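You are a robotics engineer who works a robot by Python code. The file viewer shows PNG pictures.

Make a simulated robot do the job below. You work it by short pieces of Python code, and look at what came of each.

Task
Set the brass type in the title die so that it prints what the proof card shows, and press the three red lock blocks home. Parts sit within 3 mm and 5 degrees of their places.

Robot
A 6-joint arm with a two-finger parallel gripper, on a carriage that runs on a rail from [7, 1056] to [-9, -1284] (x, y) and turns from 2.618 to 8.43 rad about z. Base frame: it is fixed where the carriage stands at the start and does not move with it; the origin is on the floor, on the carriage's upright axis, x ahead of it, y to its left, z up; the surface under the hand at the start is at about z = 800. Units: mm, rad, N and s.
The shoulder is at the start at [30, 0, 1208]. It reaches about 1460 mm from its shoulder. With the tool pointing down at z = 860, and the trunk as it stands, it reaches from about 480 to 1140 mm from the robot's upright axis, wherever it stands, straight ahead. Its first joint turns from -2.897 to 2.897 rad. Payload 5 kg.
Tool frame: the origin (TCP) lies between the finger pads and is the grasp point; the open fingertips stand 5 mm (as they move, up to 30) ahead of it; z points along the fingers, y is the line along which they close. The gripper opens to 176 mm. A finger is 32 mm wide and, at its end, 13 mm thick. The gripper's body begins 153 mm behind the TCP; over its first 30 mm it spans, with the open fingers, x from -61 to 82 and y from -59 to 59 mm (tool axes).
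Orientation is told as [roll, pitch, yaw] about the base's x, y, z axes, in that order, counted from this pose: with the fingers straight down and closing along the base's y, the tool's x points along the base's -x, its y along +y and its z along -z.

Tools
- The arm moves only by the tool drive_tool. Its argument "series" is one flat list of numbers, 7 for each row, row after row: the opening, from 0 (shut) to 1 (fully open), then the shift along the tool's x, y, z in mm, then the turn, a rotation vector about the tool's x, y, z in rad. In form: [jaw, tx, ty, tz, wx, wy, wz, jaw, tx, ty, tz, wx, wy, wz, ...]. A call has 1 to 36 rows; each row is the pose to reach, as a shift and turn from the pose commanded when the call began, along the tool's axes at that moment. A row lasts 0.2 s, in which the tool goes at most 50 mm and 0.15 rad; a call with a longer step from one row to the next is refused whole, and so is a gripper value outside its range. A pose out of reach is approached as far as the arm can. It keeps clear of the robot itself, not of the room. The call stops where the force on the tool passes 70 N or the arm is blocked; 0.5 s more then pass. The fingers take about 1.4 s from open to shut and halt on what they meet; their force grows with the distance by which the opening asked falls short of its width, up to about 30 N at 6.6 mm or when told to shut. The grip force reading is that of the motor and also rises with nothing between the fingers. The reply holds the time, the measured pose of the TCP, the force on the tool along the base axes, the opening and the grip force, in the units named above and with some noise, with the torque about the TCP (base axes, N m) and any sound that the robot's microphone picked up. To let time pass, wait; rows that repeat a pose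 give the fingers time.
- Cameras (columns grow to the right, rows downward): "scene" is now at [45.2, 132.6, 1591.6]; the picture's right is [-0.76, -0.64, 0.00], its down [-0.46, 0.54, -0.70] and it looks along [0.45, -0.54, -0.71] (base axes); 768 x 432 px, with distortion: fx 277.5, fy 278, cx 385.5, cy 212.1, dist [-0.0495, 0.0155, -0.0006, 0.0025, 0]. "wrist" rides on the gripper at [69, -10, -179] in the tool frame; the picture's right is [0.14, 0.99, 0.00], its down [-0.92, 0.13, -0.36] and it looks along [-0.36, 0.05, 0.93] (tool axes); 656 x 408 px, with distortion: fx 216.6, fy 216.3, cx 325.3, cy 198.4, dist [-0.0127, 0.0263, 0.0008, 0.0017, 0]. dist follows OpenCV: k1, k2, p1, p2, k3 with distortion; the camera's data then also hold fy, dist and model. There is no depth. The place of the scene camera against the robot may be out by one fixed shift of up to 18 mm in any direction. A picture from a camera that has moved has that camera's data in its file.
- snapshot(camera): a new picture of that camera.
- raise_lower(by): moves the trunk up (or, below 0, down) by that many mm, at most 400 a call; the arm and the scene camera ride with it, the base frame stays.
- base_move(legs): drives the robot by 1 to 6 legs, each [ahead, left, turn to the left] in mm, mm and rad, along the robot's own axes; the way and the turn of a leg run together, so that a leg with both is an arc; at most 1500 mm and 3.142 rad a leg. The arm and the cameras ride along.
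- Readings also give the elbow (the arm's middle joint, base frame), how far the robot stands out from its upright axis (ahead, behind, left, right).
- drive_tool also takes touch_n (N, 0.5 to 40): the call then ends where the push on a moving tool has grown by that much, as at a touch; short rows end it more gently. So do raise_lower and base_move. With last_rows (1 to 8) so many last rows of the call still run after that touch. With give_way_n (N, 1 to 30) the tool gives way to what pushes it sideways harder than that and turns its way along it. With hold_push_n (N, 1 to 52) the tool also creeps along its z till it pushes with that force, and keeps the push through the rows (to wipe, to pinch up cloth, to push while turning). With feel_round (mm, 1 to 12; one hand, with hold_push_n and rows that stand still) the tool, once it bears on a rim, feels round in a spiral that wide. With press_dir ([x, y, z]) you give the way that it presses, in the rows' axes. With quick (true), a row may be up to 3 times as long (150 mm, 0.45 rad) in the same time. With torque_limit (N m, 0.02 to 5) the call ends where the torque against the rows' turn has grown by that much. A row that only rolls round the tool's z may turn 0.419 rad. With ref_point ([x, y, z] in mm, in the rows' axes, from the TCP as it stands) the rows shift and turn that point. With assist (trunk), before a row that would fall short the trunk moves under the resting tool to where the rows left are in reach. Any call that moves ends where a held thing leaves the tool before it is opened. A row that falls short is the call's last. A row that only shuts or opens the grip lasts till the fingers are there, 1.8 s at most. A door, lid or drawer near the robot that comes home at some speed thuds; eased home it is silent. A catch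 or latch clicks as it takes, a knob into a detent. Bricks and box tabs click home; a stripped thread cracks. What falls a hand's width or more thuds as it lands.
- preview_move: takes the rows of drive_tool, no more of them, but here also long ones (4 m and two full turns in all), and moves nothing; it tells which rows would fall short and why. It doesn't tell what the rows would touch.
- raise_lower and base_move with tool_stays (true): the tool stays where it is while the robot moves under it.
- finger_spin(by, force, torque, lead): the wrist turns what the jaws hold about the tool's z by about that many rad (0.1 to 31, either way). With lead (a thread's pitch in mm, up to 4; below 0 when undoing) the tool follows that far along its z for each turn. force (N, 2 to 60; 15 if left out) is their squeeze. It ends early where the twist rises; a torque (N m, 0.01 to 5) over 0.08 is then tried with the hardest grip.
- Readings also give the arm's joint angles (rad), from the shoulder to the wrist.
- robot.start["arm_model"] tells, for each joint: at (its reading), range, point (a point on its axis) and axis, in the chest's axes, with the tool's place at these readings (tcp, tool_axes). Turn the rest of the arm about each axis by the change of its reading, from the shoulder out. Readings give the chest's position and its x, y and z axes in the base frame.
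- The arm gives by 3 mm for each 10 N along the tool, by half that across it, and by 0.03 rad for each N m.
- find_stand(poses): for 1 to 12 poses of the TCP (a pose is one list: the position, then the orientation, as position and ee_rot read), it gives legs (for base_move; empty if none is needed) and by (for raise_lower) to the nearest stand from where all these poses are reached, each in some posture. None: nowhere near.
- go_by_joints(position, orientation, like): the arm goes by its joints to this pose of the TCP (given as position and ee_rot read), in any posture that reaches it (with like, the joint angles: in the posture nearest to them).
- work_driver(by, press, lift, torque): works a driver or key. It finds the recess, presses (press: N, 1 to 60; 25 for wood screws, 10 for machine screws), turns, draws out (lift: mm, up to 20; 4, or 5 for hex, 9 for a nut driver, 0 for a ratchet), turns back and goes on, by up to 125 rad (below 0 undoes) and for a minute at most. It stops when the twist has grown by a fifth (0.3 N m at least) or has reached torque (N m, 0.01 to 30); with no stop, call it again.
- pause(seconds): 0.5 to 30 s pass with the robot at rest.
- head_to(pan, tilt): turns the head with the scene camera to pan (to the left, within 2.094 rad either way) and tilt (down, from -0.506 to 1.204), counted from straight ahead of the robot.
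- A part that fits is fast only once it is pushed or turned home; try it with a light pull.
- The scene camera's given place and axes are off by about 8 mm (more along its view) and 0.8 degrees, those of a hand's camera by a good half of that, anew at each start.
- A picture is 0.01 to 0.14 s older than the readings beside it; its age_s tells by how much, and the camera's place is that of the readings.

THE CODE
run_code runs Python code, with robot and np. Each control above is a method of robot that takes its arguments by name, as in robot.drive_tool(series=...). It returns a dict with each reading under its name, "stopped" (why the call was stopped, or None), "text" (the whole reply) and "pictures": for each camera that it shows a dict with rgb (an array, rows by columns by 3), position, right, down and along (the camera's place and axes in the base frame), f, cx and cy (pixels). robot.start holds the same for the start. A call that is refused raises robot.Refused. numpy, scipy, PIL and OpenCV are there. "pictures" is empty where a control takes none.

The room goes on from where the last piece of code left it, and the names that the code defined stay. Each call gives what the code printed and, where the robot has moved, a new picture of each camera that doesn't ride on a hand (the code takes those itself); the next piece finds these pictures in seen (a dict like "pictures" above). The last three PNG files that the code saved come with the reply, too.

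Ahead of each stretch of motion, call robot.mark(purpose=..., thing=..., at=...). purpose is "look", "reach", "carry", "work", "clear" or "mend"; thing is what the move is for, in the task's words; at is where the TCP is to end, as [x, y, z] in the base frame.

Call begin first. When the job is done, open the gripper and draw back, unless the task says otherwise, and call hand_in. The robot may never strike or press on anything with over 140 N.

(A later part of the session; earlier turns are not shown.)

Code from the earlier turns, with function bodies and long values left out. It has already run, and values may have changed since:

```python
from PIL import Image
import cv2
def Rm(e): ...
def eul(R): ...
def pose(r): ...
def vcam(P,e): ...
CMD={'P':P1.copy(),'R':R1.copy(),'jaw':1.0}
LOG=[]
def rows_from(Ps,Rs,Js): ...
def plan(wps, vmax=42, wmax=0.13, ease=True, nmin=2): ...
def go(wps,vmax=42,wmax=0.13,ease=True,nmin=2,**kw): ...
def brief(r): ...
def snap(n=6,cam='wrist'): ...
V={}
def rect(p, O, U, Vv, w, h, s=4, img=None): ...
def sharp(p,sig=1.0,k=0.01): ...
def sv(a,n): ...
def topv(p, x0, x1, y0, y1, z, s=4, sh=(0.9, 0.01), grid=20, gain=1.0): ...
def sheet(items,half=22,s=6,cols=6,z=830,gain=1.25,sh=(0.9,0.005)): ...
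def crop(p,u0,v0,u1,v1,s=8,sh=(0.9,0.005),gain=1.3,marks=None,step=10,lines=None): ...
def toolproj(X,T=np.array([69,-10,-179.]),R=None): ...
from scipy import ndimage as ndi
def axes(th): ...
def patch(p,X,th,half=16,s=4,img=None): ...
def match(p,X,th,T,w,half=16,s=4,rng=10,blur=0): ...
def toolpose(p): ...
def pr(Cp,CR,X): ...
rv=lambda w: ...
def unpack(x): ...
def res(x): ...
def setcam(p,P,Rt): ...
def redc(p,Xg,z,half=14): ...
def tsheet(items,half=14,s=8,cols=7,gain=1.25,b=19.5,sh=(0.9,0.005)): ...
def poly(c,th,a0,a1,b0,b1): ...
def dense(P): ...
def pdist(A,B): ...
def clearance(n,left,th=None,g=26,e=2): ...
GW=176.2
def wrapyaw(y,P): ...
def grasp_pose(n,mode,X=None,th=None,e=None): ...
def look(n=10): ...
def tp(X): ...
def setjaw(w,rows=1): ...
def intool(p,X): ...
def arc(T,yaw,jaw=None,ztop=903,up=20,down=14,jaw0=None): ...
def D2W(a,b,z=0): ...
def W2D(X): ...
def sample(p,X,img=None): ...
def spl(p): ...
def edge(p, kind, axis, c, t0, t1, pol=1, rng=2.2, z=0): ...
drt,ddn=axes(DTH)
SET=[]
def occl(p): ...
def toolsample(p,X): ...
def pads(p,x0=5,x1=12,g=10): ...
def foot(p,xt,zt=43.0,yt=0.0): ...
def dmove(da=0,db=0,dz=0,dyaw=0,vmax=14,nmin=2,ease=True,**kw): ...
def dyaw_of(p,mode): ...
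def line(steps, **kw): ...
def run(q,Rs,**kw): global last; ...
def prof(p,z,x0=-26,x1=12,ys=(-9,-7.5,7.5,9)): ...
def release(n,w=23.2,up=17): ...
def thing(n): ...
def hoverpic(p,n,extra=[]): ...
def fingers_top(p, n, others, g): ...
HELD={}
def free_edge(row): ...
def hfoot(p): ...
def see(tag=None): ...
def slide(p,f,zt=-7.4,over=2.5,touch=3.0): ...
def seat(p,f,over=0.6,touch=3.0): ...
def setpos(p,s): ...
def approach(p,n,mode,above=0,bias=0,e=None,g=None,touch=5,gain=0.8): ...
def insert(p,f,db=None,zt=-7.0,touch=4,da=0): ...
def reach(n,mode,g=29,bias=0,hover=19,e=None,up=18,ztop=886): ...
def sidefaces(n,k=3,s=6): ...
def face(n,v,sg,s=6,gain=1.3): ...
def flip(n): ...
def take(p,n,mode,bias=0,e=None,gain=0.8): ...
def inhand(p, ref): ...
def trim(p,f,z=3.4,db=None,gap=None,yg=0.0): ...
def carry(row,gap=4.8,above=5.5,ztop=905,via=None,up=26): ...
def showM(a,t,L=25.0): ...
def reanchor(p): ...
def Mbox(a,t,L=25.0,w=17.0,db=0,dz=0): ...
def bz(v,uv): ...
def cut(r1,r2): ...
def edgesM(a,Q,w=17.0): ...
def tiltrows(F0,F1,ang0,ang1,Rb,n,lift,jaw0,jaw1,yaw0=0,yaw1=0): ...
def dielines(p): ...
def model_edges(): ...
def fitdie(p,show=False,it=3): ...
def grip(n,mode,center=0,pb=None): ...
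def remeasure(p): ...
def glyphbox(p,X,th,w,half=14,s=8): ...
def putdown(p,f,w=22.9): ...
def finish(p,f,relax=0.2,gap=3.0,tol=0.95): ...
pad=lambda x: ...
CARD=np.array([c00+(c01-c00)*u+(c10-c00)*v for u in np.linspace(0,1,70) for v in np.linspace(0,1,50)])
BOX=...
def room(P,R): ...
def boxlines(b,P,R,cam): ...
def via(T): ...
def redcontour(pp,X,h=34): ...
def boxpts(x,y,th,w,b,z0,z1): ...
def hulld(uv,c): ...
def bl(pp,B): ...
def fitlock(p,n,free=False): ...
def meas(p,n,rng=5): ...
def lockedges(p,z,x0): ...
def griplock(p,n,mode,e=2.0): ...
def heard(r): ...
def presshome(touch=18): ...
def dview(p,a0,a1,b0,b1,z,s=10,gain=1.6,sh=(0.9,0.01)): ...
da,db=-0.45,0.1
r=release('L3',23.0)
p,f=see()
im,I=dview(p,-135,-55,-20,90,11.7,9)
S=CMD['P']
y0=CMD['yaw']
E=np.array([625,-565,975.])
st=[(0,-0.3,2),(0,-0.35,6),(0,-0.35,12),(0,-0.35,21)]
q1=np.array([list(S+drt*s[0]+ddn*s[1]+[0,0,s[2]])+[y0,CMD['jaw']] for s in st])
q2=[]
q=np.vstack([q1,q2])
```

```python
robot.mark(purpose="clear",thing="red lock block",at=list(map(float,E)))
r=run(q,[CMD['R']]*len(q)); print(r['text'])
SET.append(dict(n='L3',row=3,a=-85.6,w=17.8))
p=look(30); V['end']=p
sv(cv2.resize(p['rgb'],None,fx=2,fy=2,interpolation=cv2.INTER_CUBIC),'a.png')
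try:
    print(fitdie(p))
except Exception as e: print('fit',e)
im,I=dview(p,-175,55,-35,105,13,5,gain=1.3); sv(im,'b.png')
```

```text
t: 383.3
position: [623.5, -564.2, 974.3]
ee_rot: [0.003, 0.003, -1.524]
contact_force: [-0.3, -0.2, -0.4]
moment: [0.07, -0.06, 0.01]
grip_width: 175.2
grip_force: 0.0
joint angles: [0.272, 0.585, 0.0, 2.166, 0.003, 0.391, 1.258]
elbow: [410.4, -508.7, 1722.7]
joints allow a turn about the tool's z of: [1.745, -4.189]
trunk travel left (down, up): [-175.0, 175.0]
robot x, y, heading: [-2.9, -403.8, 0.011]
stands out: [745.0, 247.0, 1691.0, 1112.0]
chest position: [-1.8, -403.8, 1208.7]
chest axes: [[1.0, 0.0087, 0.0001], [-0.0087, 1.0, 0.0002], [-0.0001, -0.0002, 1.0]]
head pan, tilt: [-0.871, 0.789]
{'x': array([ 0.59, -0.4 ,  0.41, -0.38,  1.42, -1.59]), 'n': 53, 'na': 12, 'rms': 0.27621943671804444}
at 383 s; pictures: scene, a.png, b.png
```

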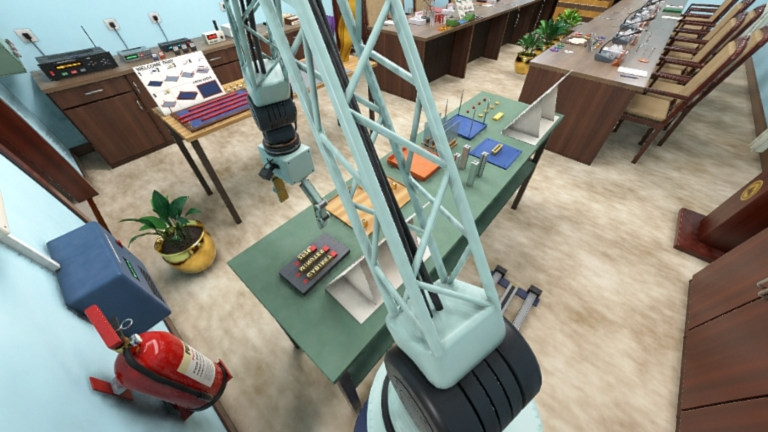

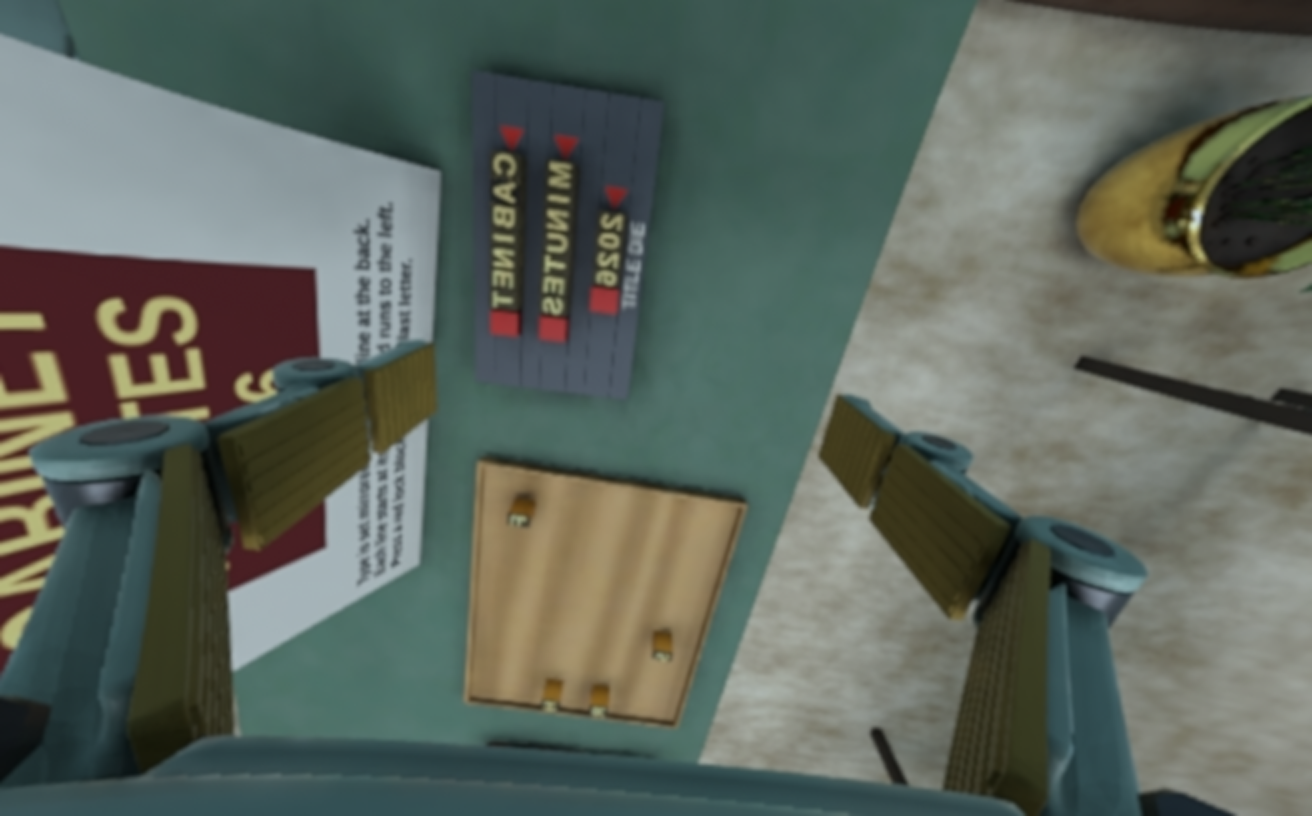

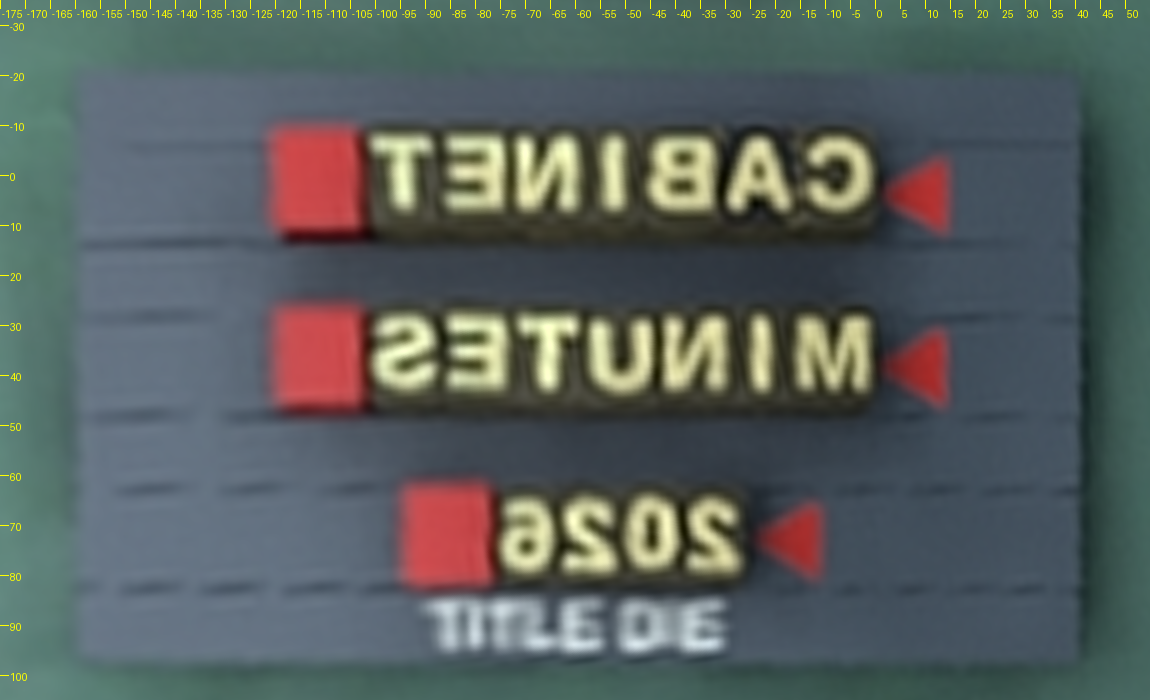

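```python
for i,t in enumerate(LOG):
    if 'heard' in t: print(i,len(LOG),t.split('\n')[0],[l for l in t.split('\n') if 'heard' in l])
pe=V['end']
for s in SET[:18]: print(s['n'],np.round(setpos(pe,s),2),end='; ')
print()
# heights of the lock tops from two views
def redc(p,a,b,z):
    im,I=dview(p,a-14,a+14,b-15,b+15,z,10)
    m=I[...,0]-(I[...,1]+I[...,2])/2; top=np.median(m[110:190,100:180]); k=m>0.62*top
    lab,n=ndi.label(k); k=lab==lab[150,140]; ii,jj=np.nonzero(k)
    return np.array([a-14+jj.mean()/10,b-15+ii.mean()/10,k.sum()/100])
for nm,a,b in (('L1',-111.7,0),('L2',-111.5,36),('L3',-85.6,72)):
    print(nm,[np.round(redc(pe,a,b,z),2) for z in (11.7,)], 'cam',np.round(W2D(pe['position'])))
    if nm!='L3':
        ph=V['hL3']; print('   other view',[np.round(redc(ph,a,b,z),2) for z in (11.7,)],'cam',np.round(W2D(ph['position'])))
im,I=dview(pe,-135,20,-20,100,14,7,gain=1.3); sv(ImageOps.mirror(im) if 'ImageOps' in globals() else im.transpose(Image.FLIP_LEFT_RIGHT),'a.png')
sv(crop(V['hL2'],30,70,210,230,6,gain=2.0),'b.png')
sv(crop(V['gL1'],20,0,230,120,6,gain=2.0),'c.png')
```

```text
185 229 t: 316.1 ['heard: snap']
186 229 t: 316.9 ['heard: pop']
192 229 t: 327.0 ['heard: snap']
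204 229 t: 345.9 ['heard: snap']
213 229 t: 359.1 ['heard: snap']
215 229 t: 361.0 ['heard: pop']
218 229 t: 368.3 ['heard: snap']
221 229 t: 370.7 ['heard: pop']
226 229 t: 380.0 ['heard: snap']
C [-7.75  0.57  0.94]; A [-23.58   0.35   0.91]; B [-38.93   0.39   0.96]; Ia [-52.19   0.35   0.98]; Nb [-65.39   0.12   0.92]; Ea [-79.78   0.11   0.97]; Ta [-94.27   0.08   0.95]; M [-8.63  0.48  0.89]; Ib [-22.89   0.27   0.98]; Na [-36.06  -0.03   0.94]; U [-50.72   0.49   0.92]; Tb [-65.32  -0.14   0.98]; Eb [-79.38  -0.17   0.95]; S [-93.56  -0.17   0.93]; 2b [-32.42   0.16   0.94]; 0 [-44.68  -0.09   0.94]; 2a [-57.04   0.09   0.94]; 6 [-69.17   0.17   0.93]; 
L1 [array([-111.78,    0.62,  326.78])] cam [-36.  99. 329.]
   other view [array([-111.4 ,    0.07,  298.21])] cam [161. 133. 217.]
L2 [array([-111.23,   36.21,  317.36])] cam [-36.  99. 329.]
   other view [array([-111.33,   36.07,  298.37])] cam [161. 133. 217.]
L3 [array([-85.53,  71.89, 314.68])] cam [-36.  99. 329.]
at 383 s; pictures: a.png, b.png, c.png
```

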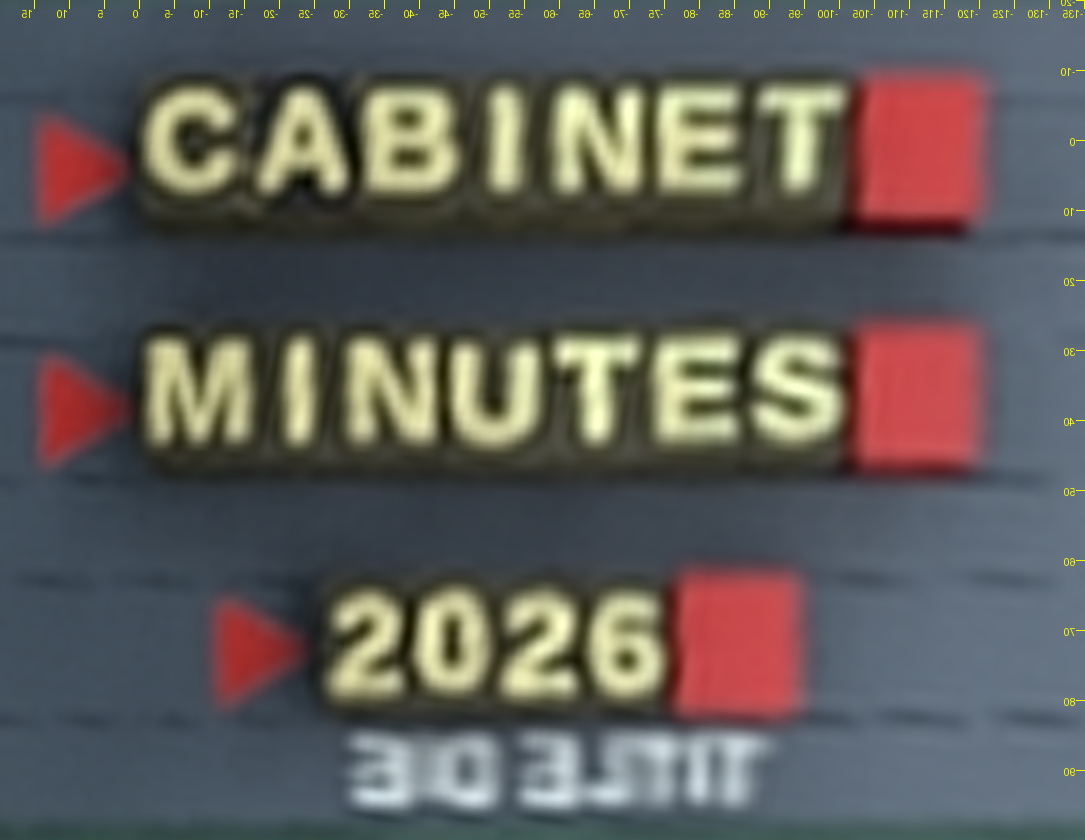

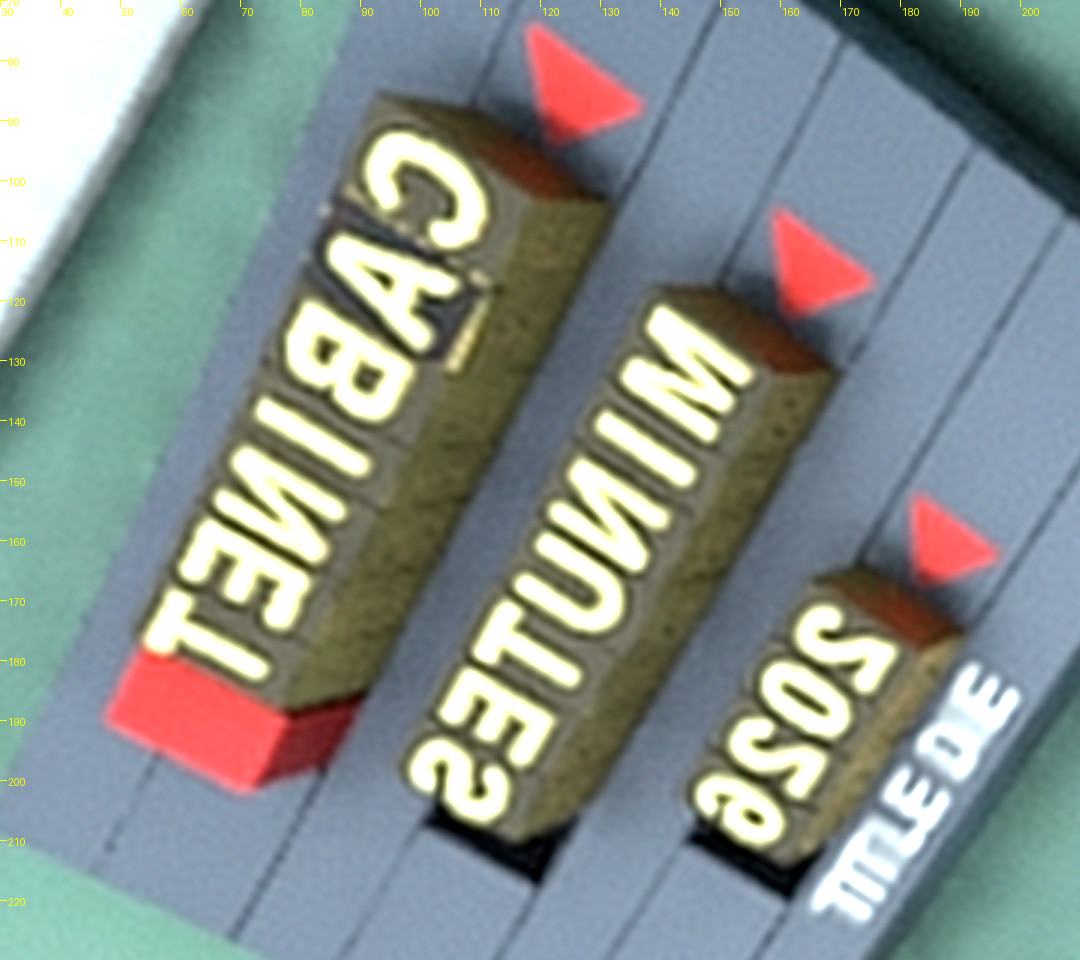

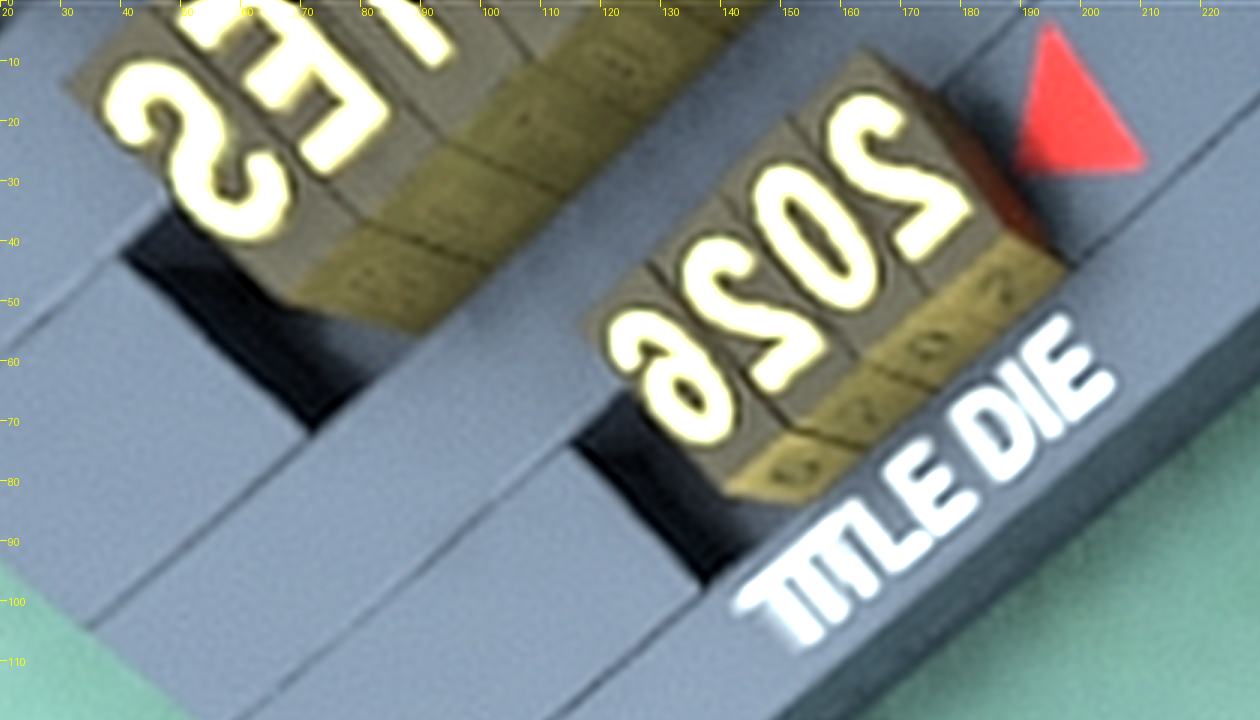

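Request:
hand_in()

```text
Handed in.
```

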